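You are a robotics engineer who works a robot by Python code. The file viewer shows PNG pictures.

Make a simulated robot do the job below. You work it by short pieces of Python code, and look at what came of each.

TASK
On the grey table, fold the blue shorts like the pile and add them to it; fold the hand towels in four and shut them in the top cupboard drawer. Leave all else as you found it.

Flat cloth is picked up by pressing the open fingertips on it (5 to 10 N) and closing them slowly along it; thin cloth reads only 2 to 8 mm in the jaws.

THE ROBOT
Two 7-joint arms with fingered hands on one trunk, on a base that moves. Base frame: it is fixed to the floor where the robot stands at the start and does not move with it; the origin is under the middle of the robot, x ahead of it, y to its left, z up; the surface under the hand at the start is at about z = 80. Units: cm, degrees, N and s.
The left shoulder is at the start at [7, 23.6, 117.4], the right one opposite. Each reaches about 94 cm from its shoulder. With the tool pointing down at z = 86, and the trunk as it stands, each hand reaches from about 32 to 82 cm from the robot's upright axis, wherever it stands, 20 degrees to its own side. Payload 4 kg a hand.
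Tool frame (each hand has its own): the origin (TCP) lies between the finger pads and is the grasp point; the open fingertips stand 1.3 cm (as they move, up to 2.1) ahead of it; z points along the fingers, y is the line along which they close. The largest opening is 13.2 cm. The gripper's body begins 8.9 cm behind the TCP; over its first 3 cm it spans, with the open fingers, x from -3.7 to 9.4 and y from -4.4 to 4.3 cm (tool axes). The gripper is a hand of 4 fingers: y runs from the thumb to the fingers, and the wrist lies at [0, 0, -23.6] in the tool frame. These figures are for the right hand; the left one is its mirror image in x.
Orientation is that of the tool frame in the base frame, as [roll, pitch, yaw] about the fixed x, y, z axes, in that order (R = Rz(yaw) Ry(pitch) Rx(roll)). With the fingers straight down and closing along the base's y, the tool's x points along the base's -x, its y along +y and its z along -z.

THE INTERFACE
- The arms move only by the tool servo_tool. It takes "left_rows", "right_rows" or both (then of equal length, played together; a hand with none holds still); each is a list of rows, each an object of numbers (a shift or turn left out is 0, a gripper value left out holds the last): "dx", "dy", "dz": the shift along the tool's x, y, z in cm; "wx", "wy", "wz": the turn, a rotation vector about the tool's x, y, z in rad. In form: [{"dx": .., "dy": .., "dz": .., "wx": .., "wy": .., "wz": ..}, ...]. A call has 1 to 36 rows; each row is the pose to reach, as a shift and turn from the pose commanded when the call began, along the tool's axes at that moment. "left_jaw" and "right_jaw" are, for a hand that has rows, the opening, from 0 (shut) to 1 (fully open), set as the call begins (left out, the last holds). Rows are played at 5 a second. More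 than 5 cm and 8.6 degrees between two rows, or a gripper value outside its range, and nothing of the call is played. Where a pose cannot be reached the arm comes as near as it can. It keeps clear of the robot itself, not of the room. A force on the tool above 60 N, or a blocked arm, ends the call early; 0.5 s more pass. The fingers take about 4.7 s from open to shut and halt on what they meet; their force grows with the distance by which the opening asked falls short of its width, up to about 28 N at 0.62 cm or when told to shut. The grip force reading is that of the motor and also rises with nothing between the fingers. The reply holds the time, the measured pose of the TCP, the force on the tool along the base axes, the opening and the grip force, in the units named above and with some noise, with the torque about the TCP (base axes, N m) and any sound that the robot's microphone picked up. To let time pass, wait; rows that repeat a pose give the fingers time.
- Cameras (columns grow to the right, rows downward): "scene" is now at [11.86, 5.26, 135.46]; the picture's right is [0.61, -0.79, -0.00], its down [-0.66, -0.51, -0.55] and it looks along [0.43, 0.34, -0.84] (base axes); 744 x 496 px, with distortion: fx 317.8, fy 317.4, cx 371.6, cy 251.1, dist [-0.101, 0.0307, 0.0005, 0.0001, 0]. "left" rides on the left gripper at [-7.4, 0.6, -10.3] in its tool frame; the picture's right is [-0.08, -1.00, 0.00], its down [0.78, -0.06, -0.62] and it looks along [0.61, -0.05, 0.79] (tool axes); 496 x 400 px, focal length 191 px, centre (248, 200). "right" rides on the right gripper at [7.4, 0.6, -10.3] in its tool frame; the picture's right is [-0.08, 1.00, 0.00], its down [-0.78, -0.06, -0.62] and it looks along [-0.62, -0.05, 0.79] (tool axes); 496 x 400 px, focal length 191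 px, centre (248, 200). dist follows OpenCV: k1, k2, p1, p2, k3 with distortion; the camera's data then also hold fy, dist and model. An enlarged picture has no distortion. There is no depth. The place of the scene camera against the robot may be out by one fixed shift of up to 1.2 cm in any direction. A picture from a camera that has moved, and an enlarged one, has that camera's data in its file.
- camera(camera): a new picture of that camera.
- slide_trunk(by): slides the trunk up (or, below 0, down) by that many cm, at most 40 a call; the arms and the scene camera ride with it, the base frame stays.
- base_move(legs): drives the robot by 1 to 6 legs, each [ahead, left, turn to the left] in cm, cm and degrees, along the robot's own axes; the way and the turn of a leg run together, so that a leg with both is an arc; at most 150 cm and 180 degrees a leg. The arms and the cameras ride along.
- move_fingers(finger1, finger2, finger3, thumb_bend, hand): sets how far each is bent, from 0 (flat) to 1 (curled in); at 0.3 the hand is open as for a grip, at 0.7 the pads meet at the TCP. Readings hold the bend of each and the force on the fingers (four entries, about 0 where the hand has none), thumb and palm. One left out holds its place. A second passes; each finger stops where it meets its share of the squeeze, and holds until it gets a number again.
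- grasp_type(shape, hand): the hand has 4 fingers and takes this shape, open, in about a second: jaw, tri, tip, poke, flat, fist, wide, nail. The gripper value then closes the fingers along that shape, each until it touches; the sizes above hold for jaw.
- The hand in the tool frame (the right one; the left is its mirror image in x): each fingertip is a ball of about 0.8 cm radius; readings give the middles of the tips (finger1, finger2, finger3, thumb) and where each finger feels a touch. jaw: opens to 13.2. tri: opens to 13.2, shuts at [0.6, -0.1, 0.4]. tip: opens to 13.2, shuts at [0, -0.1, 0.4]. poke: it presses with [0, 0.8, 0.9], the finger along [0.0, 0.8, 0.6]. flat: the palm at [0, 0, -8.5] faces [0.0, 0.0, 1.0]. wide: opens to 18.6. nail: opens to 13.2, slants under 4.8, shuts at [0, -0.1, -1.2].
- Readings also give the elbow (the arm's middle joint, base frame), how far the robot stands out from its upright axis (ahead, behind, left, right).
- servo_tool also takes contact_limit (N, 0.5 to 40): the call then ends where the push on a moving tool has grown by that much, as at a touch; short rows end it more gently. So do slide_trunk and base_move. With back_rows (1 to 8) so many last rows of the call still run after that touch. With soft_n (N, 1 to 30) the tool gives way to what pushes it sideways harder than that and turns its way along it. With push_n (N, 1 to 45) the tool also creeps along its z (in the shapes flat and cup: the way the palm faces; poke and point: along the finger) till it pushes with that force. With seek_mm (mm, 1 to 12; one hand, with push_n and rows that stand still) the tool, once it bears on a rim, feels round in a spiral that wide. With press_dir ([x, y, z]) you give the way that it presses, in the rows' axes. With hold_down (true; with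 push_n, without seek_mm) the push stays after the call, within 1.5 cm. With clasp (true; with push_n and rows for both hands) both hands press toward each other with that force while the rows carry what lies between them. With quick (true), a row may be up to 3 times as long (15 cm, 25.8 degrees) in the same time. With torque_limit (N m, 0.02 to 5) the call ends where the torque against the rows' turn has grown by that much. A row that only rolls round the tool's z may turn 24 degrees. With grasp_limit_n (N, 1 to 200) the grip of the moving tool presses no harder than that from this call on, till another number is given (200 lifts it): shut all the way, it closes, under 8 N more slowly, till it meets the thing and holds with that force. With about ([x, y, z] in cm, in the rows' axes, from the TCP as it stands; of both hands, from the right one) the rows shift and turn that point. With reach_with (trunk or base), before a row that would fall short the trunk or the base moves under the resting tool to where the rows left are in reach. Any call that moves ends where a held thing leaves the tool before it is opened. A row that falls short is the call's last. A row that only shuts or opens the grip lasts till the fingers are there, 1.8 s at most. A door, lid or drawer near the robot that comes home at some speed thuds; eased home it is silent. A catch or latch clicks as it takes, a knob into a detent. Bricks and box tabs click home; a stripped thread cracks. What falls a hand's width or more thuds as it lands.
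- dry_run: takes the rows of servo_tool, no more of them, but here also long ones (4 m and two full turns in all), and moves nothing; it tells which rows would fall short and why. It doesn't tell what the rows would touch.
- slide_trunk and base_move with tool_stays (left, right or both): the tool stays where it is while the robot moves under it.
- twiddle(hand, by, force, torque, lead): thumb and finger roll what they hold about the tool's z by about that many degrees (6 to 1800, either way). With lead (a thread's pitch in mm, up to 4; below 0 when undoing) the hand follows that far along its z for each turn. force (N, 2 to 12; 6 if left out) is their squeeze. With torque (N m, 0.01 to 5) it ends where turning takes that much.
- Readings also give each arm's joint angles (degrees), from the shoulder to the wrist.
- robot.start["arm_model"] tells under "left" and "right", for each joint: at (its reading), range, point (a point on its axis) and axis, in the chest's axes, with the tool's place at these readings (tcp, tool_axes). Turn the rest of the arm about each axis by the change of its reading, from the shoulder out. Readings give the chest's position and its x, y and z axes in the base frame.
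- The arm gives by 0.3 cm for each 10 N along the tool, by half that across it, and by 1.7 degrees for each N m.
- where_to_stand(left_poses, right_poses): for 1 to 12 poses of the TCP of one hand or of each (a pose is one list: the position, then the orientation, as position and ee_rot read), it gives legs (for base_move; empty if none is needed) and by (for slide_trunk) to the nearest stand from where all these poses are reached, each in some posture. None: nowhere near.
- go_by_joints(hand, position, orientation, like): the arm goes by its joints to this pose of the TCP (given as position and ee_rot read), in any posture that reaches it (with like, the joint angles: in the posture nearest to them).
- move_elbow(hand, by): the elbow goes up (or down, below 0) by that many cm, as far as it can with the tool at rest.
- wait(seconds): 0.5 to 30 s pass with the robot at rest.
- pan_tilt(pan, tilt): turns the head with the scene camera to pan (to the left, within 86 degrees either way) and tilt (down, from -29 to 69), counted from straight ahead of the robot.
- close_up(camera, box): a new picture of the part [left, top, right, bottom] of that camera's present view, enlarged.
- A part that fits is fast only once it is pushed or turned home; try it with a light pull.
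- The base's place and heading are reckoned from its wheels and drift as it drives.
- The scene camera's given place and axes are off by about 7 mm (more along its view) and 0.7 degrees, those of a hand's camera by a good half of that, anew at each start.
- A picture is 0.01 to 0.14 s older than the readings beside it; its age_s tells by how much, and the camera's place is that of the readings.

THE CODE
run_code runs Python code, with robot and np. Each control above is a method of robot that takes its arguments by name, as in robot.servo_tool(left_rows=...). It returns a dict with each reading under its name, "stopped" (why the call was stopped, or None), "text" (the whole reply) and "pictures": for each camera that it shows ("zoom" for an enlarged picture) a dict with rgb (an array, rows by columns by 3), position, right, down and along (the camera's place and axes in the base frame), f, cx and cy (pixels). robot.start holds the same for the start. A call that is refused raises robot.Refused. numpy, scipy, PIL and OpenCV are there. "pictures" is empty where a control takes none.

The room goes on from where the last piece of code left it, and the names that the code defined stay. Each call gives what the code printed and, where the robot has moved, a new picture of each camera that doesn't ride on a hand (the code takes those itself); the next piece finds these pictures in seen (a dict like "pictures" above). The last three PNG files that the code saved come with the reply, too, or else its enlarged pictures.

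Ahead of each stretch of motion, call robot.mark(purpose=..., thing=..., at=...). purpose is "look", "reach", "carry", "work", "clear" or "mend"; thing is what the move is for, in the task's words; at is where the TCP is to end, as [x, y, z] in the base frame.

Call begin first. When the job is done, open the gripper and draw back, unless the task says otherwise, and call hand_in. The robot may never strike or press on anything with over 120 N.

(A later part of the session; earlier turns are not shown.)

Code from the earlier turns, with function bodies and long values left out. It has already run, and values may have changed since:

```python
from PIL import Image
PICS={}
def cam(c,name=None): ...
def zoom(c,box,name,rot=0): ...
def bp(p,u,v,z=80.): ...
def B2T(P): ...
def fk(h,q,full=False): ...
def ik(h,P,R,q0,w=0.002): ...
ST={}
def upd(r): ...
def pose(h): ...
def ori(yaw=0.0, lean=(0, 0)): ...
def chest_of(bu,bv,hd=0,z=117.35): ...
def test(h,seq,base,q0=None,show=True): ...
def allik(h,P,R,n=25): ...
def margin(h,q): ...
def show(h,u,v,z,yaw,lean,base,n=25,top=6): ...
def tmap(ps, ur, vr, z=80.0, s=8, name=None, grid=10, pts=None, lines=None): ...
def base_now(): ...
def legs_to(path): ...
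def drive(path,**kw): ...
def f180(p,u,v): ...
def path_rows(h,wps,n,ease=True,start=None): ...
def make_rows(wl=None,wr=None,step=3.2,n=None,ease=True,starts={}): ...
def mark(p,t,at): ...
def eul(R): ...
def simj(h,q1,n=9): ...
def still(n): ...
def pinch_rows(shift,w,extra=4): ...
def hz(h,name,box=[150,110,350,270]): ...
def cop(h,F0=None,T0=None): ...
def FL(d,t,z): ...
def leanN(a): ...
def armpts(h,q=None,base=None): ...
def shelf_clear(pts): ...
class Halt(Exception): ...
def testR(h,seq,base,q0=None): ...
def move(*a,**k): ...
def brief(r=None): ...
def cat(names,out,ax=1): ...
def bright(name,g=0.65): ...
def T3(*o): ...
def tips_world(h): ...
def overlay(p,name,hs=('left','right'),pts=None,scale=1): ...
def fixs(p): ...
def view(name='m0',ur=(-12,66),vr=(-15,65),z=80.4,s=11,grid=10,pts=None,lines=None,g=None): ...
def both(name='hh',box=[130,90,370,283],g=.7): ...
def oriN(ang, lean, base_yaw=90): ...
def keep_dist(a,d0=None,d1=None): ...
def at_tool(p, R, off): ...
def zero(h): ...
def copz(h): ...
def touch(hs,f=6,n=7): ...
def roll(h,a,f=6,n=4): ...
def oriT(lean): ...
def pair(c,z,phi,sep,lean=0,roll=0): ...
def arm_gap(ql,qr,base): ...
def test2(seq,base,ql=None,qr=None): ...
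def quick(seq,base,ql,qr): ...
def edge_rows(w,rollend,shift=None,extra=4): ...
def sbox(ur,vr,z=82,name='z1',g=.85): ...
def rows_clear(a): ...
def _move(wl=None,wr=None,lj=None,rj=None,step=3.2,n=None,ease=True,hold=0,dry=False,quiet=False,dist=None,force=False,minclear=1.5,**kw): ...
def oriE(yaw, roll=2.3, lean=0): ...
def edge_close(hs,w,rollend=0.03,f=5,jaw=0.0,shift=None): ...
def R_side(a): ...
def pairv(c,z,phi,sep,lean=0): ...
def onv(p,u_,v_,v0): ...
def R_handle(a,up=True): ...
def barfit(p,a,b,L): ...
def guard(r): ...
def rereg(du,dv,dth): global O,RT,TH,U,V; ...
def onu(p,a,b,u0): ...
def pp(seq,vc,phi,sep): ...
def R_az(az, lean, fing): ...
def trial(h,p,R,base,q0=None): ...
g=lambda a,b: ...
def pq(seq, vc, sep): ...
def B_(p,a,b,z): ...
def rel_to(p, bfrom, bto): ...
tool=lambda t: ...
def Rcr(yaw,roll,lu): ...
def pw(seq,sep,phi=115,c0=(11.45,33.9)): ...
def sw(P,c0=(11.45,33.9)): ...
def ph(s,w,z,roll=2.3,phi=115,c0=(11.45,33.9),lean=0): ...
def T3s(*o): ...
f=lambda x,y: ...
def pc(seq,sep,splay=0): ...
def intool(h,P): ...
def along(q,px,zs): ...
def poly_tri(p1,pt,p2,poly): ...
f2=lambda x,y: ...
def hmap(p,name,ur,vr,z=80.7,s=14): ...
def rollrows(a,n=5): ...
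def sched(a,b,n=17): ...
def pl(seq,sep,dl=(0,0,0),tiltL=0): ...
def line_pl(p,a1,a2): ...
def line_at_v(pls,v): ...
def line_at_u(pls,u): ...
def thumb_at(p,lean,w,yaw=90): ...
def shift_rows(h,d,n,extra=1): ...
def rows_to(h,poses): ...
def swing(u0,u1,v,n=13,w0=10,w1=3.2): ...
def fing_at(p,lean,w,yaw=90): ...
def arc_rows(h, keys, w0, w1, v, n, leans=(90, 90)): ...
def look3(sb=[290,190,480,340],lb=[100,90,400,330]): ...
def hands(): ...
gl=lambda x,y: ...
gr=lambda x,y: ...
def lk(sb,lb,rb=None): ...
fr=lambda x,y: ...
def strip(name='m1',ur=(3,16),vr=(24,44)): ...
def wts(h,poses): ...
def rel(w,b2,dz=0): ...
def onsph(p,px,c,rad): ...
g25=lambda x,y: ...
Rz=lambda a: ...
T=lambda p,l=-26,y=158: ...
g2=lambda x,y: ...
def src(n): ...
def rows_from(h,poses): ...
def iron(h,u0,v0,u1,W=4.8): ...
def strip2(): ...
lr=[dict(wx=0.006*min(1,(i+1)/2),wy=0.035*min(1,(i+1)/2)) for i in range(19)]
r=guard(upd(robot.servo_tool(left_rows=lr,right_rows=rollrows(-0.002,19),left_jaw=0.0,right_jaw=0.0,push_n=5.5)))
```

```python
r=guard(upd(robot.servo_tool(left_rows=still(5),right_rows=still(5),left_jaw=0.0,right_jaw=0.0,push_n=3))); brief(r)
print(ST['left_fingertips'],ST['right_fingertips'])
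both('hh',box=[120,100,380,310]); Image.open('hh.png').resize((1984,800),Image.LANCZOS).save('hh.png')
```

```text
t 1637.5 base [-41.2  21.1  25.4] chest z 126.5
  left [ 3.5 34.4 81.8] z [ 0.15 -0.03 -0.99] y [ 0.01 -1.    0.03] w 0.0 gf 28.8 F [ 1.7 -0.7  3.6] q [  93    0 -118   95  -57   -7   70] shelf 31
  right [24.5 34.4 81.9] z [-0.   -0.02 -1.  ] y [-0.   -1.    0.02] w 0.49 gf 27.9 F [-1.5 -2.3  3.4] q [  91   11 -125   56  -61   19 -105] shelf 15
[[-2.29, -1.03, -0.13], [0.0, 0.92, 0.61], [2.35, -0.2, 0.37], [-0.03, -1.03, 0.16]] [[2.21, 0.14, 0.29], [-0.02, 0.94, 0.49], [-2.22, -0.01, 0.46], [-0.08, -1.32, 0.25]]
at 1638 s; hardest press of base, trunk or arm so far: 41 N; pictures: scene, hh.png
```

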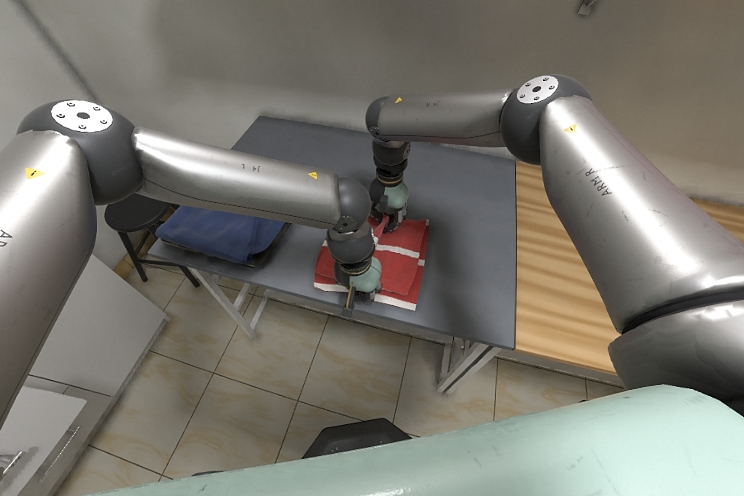

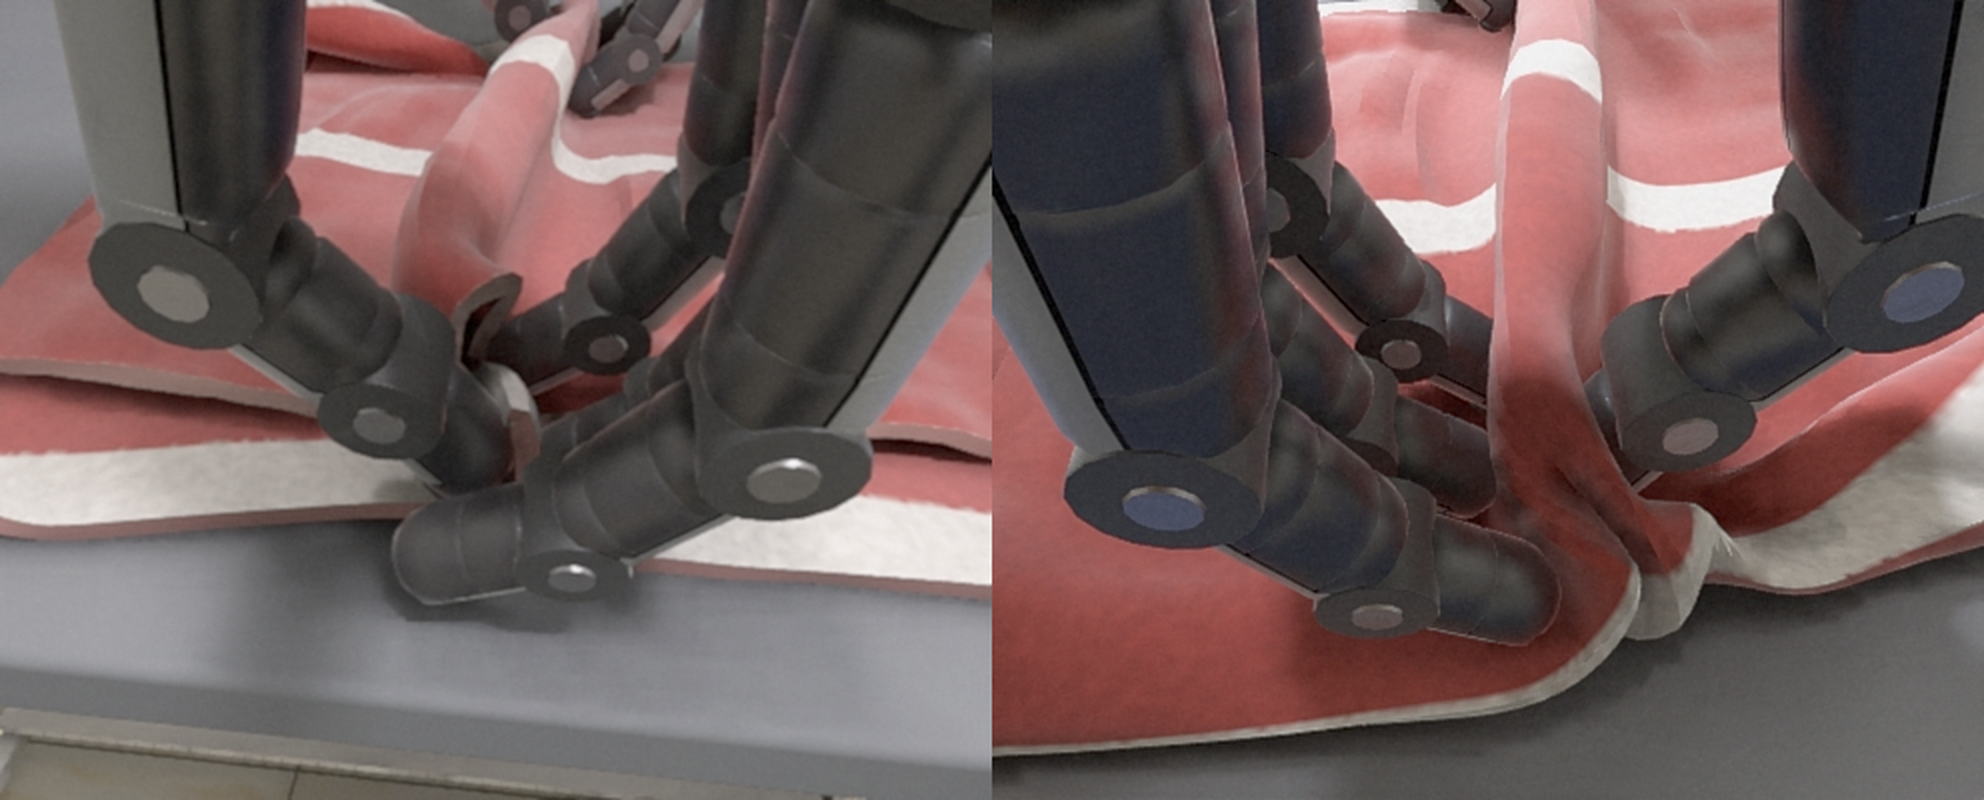

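```python
mark('work','red hand towel',(14,34.4,86))
move(wl=[((3.8,34.4,86),Rcr(180,0,7))],wr=[((24.3,34.4,86.2),oriE(180,-1))],step=1.0)
print(ST['left_fingertips'],ST['right_fingertips'])
hands()
```

```text
t 1639.5 base [-41.2  21.1  25.4] chest z 126.5
  left [ 3.7 34.3 85.8] z [ 0.11  0.   -0.99] y [-0. -1. -0.] w 0.0 gf 28.3 F [ 1.3 -0.5 -0.7] q [  97   -1 -115   95  -63   -2   71] shelf 29
  right [24.3 34.4 86.1] z [ 0.   -0.01 -1.  ] y [-0.   -1.    0.01] w 0.49 gf 28.4 F [-1.9 -0.6  0.1] q [  96   13 -123   62  -65   19 -104] shelf 12
[[-2.29, -1.03, -0.13], [0.0, 0.92, 0.61], [2.3, -0.35, 0.46], [0.01, -0.86, 0.17]] [[2.33, 0.05, 0.36], [-0.02, 0.94, 0.49], [-2.34, -0.25, 0.36], [-0.08, -1.32, 0.25]]
at 1640 s; hardest press of base, trunk or arm so far: 41 N; pictures: scene, hh.png
```

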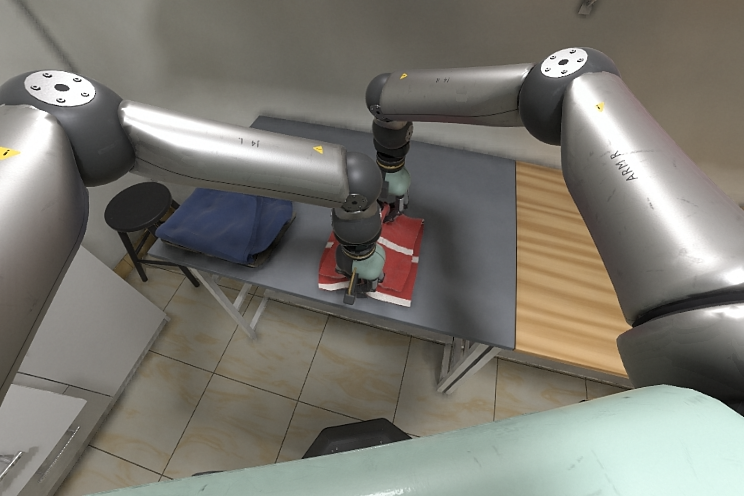

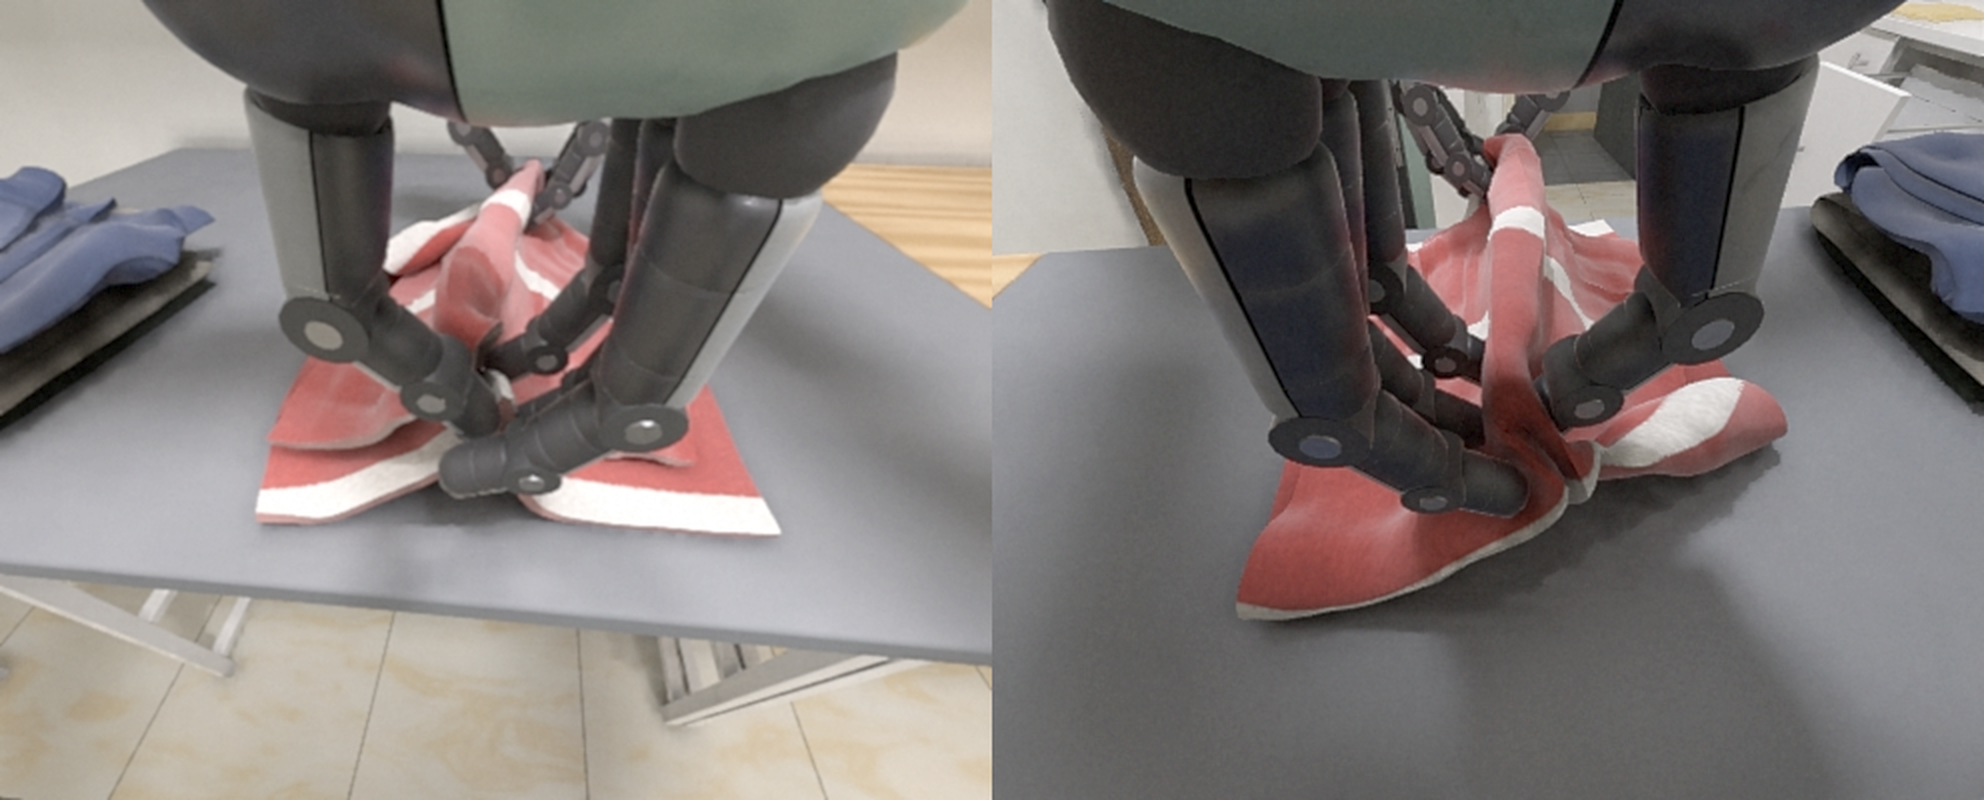

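```python
a=pl([(13.5,34.4,92,179,0),(11,34.3,98,171,0),(8,34,100,143,0),(5.5,34,100.5,115,0)],20.2,tiltL=5)
move(**a,step=2.6,dry=True)
mark('work','red hand towel',(5.5,34,100.5))
move(**a,step=2.6)
q=fixs(zoom('scene',[250,150,480,330],'z1')); PICS['z1']=q; bright('z1',.7)
hands()
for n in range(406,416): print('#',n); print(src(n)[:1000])
```

```text
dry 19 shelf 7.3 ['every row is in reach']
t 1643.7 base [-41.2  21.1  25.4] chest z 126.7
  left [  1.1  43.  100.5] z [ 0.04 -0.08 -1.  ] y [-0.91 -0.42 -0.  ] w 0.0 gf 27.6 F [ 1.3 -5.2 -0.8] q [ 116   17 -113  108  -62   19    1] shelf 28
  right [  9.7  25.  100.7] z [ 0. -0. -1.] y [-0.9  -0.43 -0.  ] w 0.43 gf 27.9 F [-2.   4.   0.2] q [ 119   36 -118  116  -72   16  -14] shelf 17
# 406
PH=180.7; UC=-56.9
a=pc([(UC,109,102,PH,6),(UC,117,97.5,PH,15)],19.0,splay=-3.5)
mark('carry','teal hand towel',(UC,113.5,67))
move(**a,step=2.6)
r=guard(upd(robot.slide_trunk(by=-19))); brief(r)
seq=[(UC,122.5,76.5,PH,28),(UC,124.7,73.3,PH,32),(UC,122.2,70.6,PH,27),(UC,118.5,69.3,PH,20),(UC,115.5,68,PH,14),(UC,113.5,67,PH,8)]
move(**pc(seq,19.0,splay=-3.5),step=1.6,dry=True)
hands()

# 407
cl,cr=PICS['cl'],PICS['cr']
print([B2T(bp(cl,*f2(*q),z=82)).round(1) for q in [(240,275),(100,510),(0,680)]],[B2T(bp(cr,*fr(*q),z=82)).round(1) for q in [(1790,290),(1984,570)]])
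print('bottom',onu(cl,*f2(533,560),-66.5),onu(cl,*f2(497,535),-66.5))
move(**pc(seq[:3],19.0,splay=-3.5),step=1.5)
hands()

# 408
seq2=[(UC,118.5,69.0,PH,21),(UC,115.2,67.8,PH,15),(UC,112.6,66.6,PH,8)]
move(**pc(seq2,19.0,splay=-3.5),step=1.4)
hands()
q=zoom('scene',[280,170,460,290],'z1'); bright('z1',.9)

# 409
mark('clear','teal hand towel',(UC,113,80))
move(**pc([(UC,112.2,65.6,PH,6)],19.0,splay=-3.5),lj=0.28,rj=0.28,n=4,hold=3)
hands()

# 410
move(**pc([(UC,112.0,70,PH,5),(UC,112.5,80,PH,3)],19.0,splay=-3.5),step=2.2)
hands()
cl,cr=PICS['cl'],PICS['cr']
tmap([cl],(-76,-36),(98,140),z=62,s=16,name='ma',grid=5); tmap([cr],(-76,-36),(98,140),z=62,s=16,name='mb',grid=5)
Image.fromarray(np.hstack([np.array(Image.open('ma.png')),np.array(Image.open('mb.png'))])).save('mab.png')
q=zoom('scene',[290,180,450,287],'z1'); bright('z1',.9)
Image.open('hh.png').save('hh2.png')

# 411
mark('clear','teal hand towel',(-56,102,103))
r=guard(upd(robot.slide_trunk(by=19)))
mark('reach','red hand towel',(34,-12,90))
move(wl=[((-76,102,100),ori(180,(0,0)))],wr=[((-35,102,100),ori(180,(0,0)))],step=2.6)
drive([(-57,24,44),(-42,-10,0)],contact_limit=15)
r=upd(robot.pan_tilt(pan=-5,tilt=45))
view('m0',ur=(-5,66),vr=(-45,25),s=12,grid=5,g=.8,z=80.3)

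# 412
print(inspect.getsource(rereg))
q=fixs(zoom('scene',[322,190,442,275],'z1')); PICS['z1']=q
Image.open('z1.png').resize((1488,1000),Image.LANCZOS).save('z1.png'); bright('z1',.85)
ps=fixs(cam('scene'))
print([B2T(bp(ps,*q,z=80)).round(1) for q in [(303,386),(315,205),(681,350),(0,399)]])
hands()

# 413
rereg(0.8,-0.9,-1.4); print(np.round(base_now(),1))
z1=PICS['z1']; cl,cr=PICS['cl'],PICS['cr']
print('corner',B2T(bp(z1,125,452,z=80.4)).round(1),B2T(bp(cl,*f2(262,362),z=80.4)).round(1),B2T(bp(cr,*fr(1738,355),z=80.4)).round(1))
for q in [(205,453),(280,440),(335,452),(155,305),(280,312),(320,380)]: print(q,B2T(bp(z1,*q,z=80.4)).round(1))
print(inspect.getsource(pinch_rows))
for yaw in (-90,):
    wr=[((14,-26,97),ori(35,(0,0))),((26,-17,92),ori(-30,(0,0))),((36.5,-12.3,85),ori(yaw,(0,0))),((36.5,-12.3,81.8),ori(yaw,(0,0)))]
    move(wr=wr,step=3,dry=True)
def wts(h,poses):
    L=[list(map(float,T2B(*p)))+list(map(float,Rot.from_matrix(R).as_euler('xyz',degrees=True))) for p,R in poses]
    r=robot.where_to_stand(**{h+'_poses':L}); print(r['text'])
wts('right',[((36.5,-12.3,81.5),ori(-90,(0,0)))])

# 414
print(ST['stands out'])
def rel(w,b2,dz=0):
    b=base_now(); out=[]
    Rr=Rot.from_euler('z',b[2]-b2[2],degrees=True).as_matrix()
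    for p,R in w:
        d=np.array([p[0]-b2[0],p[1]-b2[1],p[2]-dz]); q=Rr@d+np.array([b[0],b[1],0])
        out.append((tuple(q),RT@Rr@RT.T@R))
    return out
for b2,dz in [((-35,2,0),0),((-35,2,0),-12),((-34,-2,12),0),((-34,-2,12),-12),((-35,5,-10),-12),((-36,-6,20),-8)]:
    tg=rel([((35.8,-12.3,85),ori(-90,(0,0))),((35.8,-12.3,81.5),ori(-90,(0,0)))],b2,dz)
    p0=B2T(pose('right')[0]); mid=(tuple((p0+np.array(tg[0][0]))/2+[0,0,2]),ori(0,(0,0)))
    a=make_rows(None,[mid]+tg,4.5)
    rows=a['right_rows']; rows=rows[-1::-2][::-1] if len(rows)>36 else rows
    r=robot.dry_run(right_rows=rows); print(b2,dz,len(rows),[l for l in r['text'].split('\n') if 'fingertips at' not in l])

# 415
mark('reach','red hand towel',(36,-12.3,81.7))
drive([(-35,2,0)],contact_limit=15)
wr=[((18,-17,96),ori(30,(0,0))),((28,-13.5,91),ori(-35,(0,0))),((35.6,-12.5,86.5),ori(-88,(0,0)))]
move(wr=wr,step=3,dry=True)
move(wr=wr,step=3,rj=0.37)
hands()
at 1646 s; hardest press of base, trunk or arm so far: 41 N; pictures: scene, z1.png, hh.png
```

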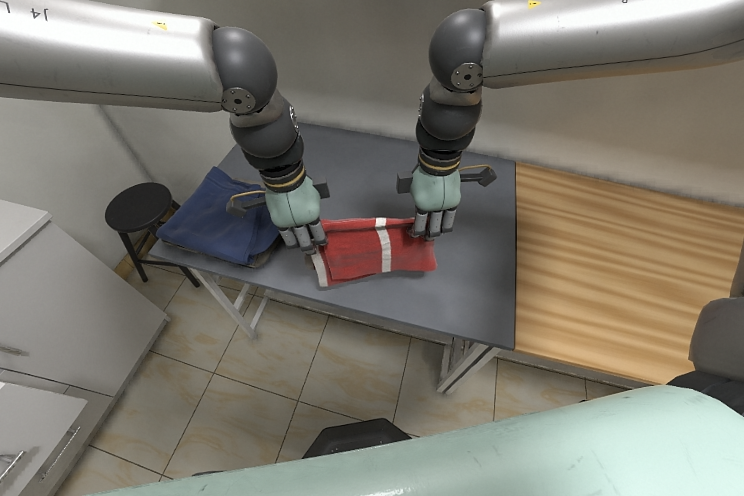

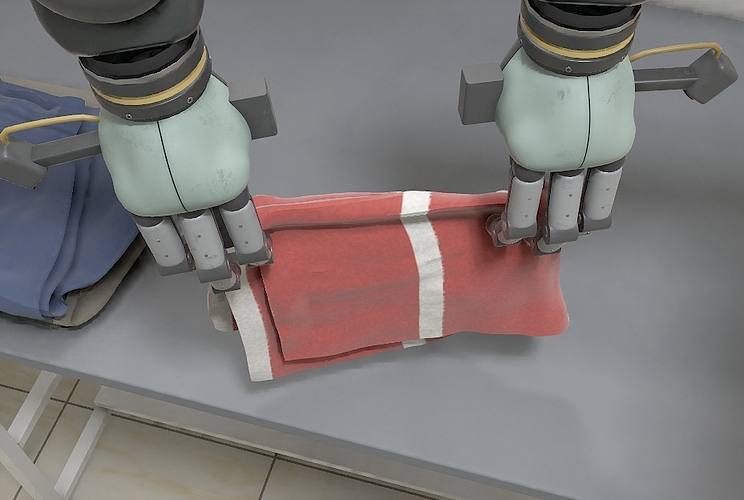

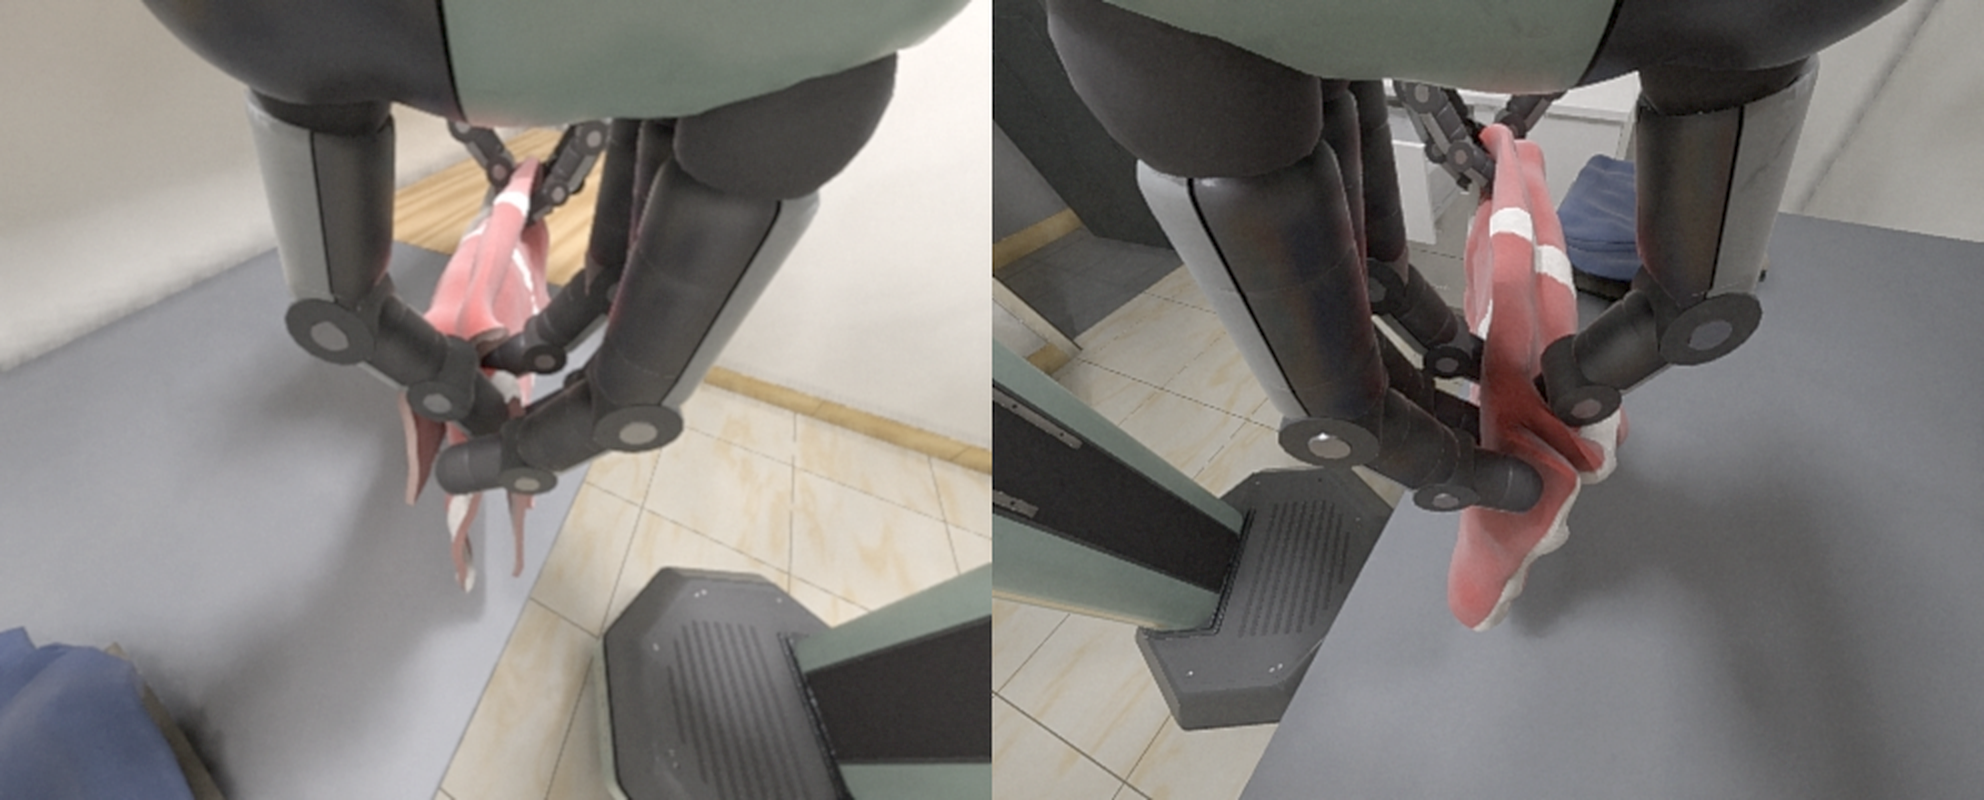

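```python
b=base_now(); th=np.radians(b[2]); f_=np.array([np.cos(th),np.sin(th)]); l_=np.array([-np.sin(th),np.cos(th)])
c=np.array(b[:2])+46.5*f_+1.4*l_; print(c)
a=pc([(c[0],c[1],103.5,b[2]+90,0)],19.5,splay=-3)
mark('carry','red hand towel',(-57,109,80))
move(**a,step=1.8)
r=upd(robot.pan_tilt(pan=0,tilt=52))
drive([(-52,36,58),(-55.5,54.5,90)],contact_limit=15)
hands()
```

```text
[ 0.18753974 42.32628668]
t 1648.0 base [-41.2  21.1  25.4] chest z 126.7
  left [ -4.1  51.3 103.5] z [-0.02  0.04 -1.  ] y [-0.9  -0.43  0.01] w 0.0 gf 28.3 F [ 1.4 -4.2 -0.5] q [ 124   25 -117  115  -69   22   -3] shelf 31
  right [  4.4  33.6 103.5] z [ 0.02 -0.05 -1.  ] y [-0.91 -0.42  0.  ] w 0.43 gf 27.7 F [-2.   3.1  0.3] q [ 122   20 -114  112  -70   23    0] shelf 19
t 1659.7 base [-56.1  54.6  91.9] chest z 126.7
  left [-68.7 100.5 103.5] z [-0.05  0.   -1.  ] y [ 0.03 -1.   -0.  ] w 0.0 gf 28.2 F [ 4.5 -0.9 -0.4] q [ 124   24 -117  116  -69   22   -2] shelf 92
  right [-49.1 101.2 103.5] z [ 0.05 -0.   -1.  ] y [ 0.03 -1.    0.  ] w 0.43 gf 27.7 F [-3.9 -0.2  0.2] q [ 122   20 -114  112  -70   23    0] shelf 49
at 1661 s; hardest press of base, trunk or arm so far: 41 N; pictures: scene, hh.png
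```

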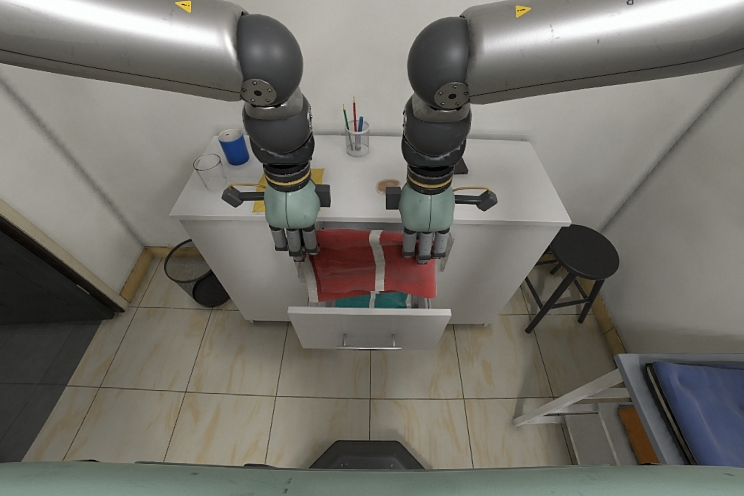

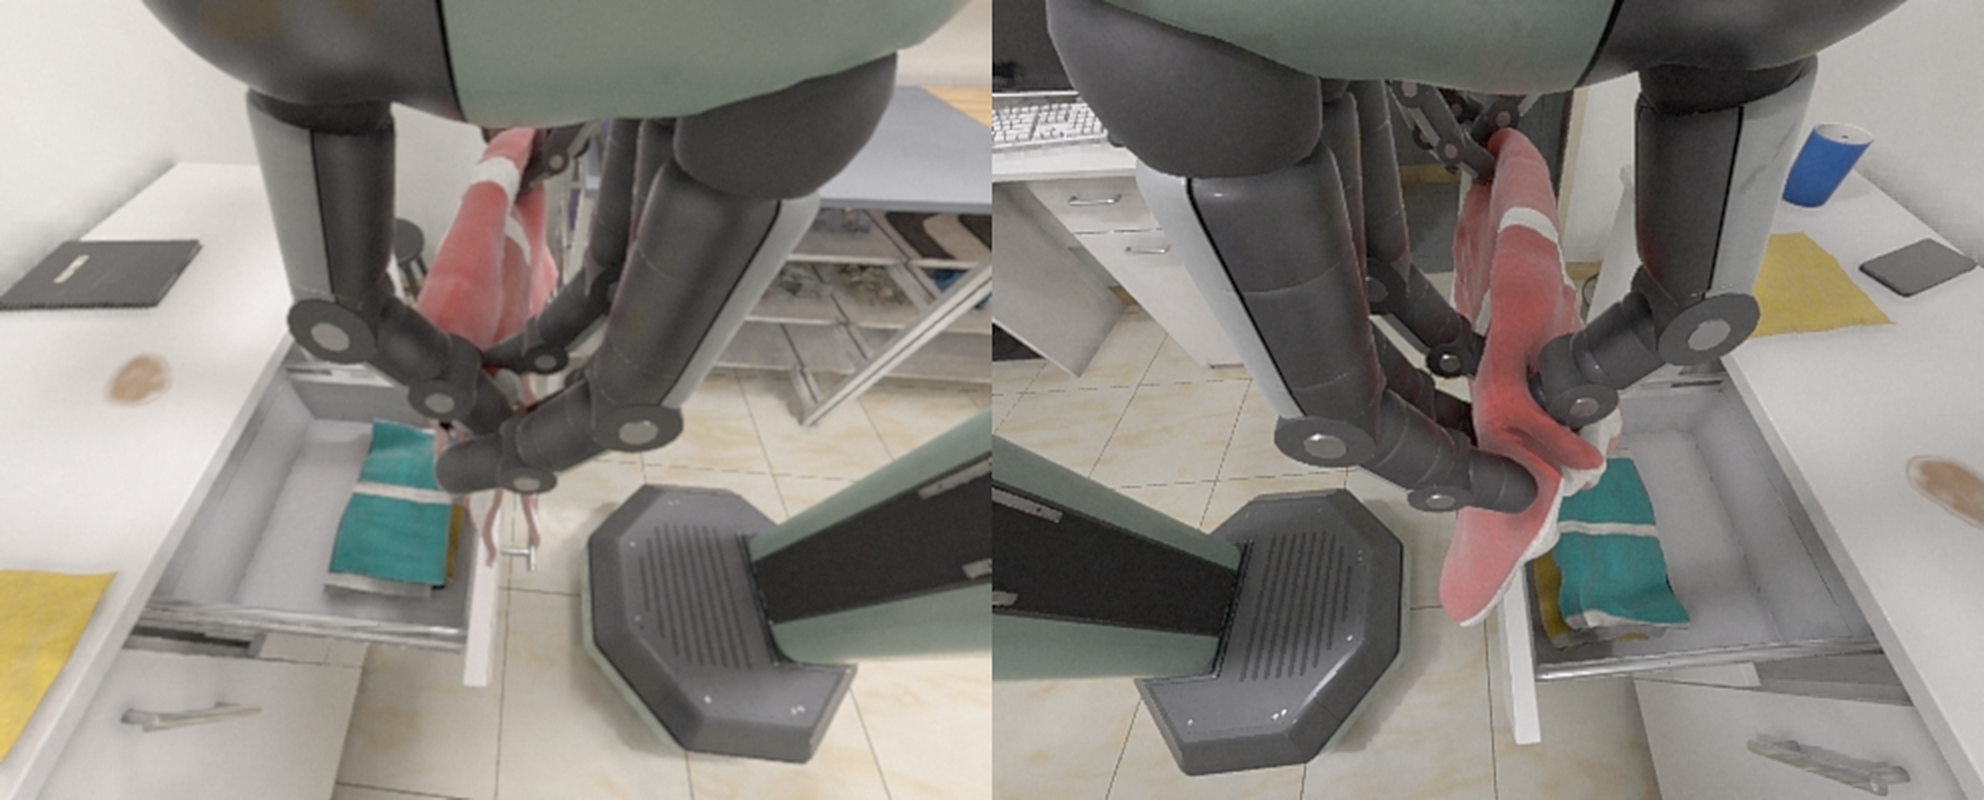

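```python
ps=fixs(cam('scene')); cl,cr=PICS['cl'],PICS['cr']
print('panel L',T3((ps,288,310),(cl,*f2(475,686))),'panel R',T3((ps,451,312),(cr,*fr(1528,742))))
for q in [(288,307),(451,309),(170,216),(570,222)]: print(q,B2T(bp(ps,*q,z=79.2)).round(1),B2T(bp(ps,*q,z=82)).round(1))
print('counter edge',[B2T(bp(cl,*f2(*q),z=82)).round(1) for q in [(280,330),(130,590),(5,795)]],[B2T(bp(cr,*fr(*q),z=82)).round(1) for q in [(1740,365),(1984,690)]])
print('teal back right',T3((cl,*f2(374,421)),(cr,*fr(1690,623))),'teal back left',T3((cl,*f2(328,580)),(cr,*fr(1630,460))))
tmap([cl],(-78,-36),(96,140),z=62.5,s=16,name='ma',grid=5); tmap([cr],(-78,-36),(96,140),z=62.5,s=16,name='mb',grid=5)
Image.fromarray(np.hstack([np.array(Image.open('ma.png')),np.array(Image.open('mb.png'))])).save('mab.png')
z=fixs(zoom('scene',[270,200,470,360],'z1')); PICS['z1']=z; bright('z1',.9)
print('red bottom',T3((ps,436,297),(cr,*fr(1465,625))),T3((ps,309,301),(cl,*f2(536,548))))
```

```text
panel L (array([-75.8, 101.5,  78.9]), array([1., 1.])) panel R (array([-37.2, 103.5,  77.5]), array([0.7, 0.7]))
(288, 307) [-74.9 102.6  79.2] [-74.1 101.2  82. ]
(451, 309) [-36.9 103.2  79.2] [-37.7 101.7  82. ]
(170, 216) [-116.3  131.    79.2] [-113.7  128.4   82. ]
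(570, 222) [  2.9 132.6  79.2] [  0.5 129.8  82. ]
counter edge [array([-45.6, 128.1,  82. ]), array([-73.4, 127.7,  82. ]), array([-84.5, 127.9,  82. ])] [array([-68.1, 130.4,  82. ]), array([-39.3, 134.3,  82. ])]
teal back right (array([-45.4, 123.2,  63.2]), array([1.4, 1.4])) teal back left (array([-68. , 123.9,  59.1]), array([1.3, 1.3]))
red bottom (array([-43.6,  99.6,  91.5]), array([0.7, 0.7])) (array([-68.5,  98.2,  89.5]), array([0.8, 0.8]))
at 1661 s; hardest press of base, trunk or arm so far: 41 N; pictures: mb.png, mab.png, z1.png
```

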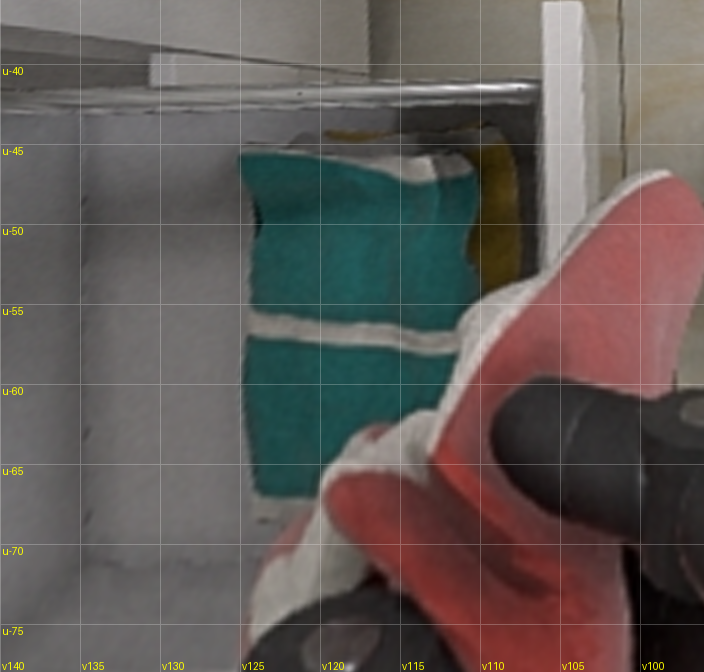

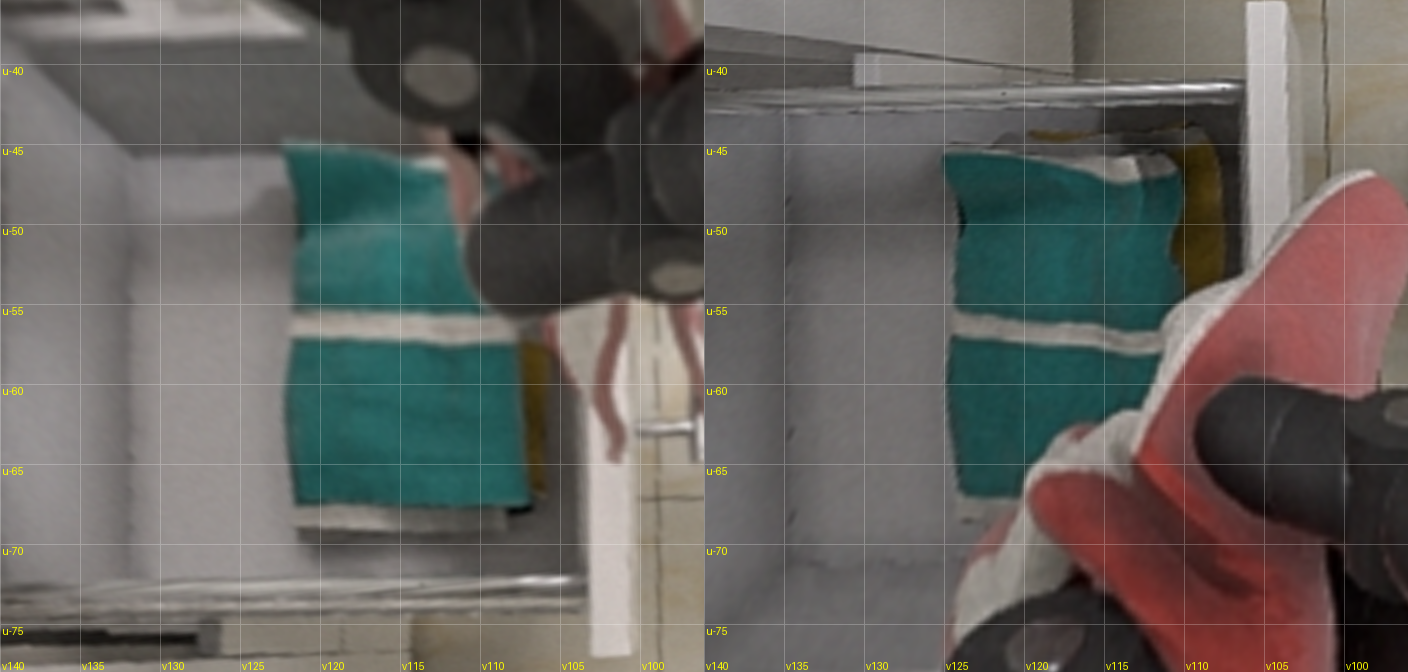

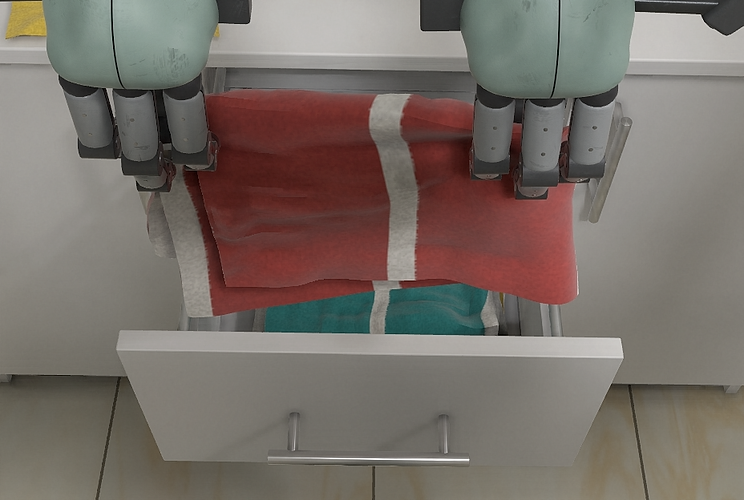

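```python
PH=180.9; UC=-58.5; SEP=19.3
a=pc([(UC,109,103,PH,6),(UC,117,99.5,PH,15)],SEP,splay=-3.5)
mark('carry','red hand towel',(UC,112.6,68.8))
move(**a,step=2.6)
r=guard(upd(robot.slide_trunk(by=-19))); brief(r)
seq=[(UC,122.2,78.7,PH,28),(UC,124.2,75.4,PH,32),(UC,122.0,72.8,PH,27),(UC,118.5,71.2,PH,21),(UC,115.2,70,PH,15),(UC,112.6,68.8,PH,8)]
move(**pc(seq,SEP,splay=-3.5),step=1.6,dry=True)
hands()
```

```text
t 1663.5 base [-56.1  54.6  91.9] chest z 126.7
  left [-68.  116.8  99.5] z [-0.06  0.26 -0.96] y [-0.   -0.97 -0.26] w 0.0 gf 28.0 F [ 2.7 -1.  -0.2] q [ 116   15 -124   92  -61    9  -16] shelf 92
  right [-48.8 117.1  99.6] z [ 0.05  0.26 -0.97] y [ 0.02 -0.97 -0.26] w 0.43 gf 28.3 F [-2.6 -0.4  0.2] q [ 115   13 -123   90  -63    9  -13] shelf 52
t 1666.8 base [-56.1  54.6  91.9] chest z 107.7
  left [-68.  116.7  80.6] z [-0.06  0.26 -0.96] y [-0.   -0.97 -0.26] w 0.0 gf 27.9 F [ 3.1 -1.  -0.3] q [ 116   15 -125   92  -61    9  -16] shelf 94
  right [-48.8 117.1  80.6] z [ 0.05  0.26 -0.97] y [ 0.02 -0.97 -0.26] w 0.43 gf 27.8 F [-2.9 -0.3  0. ] q [ 116   13 -123   90  -63   10  -13] shelf 54
dry 19 shelf 54.0 ['every row is in reach']
at 1667 s; hardest press of base, trunk or arm so far: 41 N; pictures: scene, hh.png
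```

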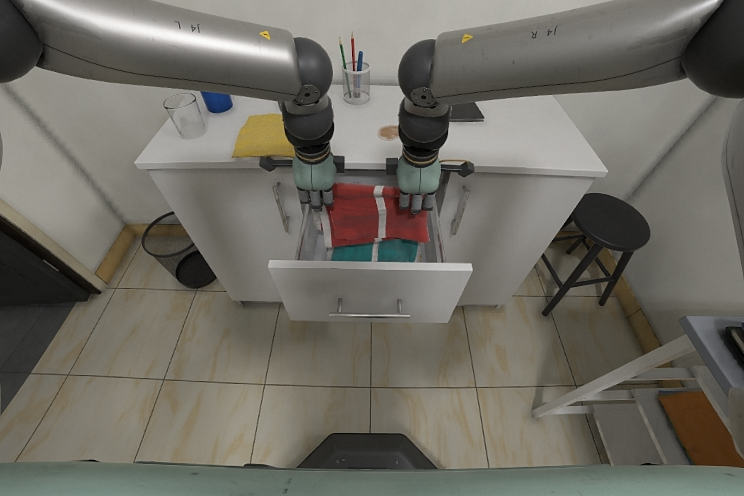

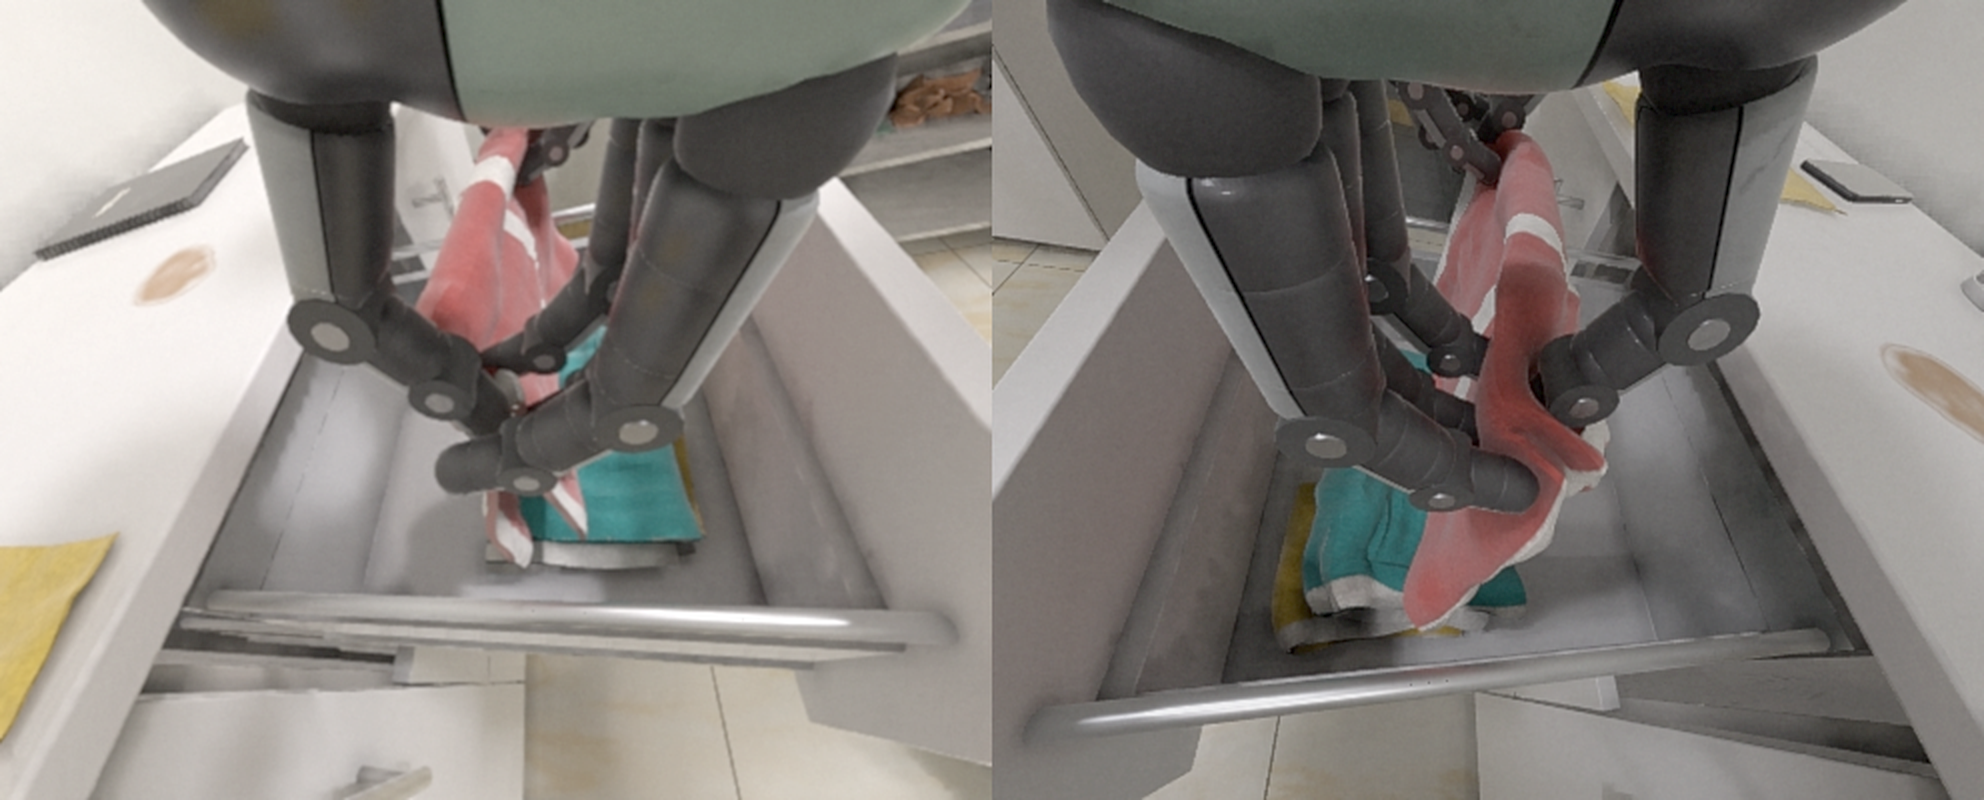

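```python
cl0,cr0=cl,cr; cl,cr=PICS['cl'],PICS['cr']; ps=fixs(cam('scene'))
print('counter',[B2T(bp(cl,*f2(*q),z=82)).round(1) for q in [(270,340),(100,620),(0,770)]],[B2T(bp(cr,*fr(*q),z=82)).round(1) for q in [(1760,350),(1984,630)]])
print('rods',[B2T(bp(cl,*f2(*q),z=73)).round(1) for q in [(300,592),(850,609)]],[B2T(bp(cr,*fr(*q),z=73)).round(1) for q in [(1150,699),(1750,636)]])
print('teal back left',T3((cl0,*f2(328,580)),(cl,*f2(487,548))),'teal front left',T3((cl0,*f2(446,585)),(cl,*f2(703,540))))
print('teal back right',T3((cr0,*fr(1690,623)),(cr,*fr(1526,603))),'front right',T3((cr0,*fr(1570,625)),(cr,*fr(1308,607))))
print('red L near',T3((ps,326,248),(cl,*f2(587,536))),onu(cl,*f2(587,536),-68.3),'far',onu(cl,*f2(526,567),-68.3),'R',T3((ps,428,241),(cr,*fr(1420,627))),onu(cr,*fr(1420,627),-44.5))
```

```text
counter [array([-64.6, 126.2,  82. ]), array([-74.7, 126.7,  82. ]), array([-77.6, 127.2,  82. ])] [array([-52.6, 129.5,  82. ]), array([-41.9, 131.5,  82. ])]
rods [array([-72.7, 128.3,  73. ]), array([-72.4, 105.6,  73. ])] [array([-41.7, 107.5,  73. ]), array([-42.4, 132.1,  73. ])]
teal back left (array([-68. , 122.2,  60.8]), array([0.5, 0.5])) teal front left (array([-66.9, 106.9,  59.9]), array([0.3, 0.3]))
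teal back right (array([-45.2, 123.6,  65.4]), array([0.1, 0.1])) front right (array([-45.6, 110.7,  63.8]), array([0.2, 0.2]))
red L near (array([-67.4, 115.1,  66.2]), array([0.8, 0.8])) [-68.3 114.6  66.9] far [-68.3 120.1  57.8] R (array([-43.2, 116.3,  69.3]), array([0.6, 0.6])) [-44.5 117.7  59.5]
at 1667 s; hardest press of base, trunk or arm so far: 41 N; pictures: none, as the robot has not moved
```

```python
seq=[(UC,121.6,79.2,PH,30),(UC,123.4,75.2,PH,35),(UC,121.3,72.8,PH,29)]
move(**pc(seq,SEP,splay=-3.5),step=1.5)
hands()
```

```text
t 1670.4 base [-56.1  54.6  91.9] chest z 107.6
  left [-68.2 121.1  72.8] z [-0.07  0.48 -0.87] y [ 0.   -0.87 -0.49] w 0.0 gf 28.3 F [ 4.2 -0.7 -0.2] q [ 104   17 -123   91  -55  -16  -17] shelf 98
  right [-49.  121.5  72.8] z [ 0.05  0.49 -0.87] y [ 0.04 -0.87 -0.49] w 0.43 gf 27.9 F [-4.1 -0.4  0.5] q [ 105   13 -126   90  -55  -15  -13] shelf 55
at 1671 s; hardest press of base, trunk or arm so far: 41 N; pictures: scene, hh.png
```

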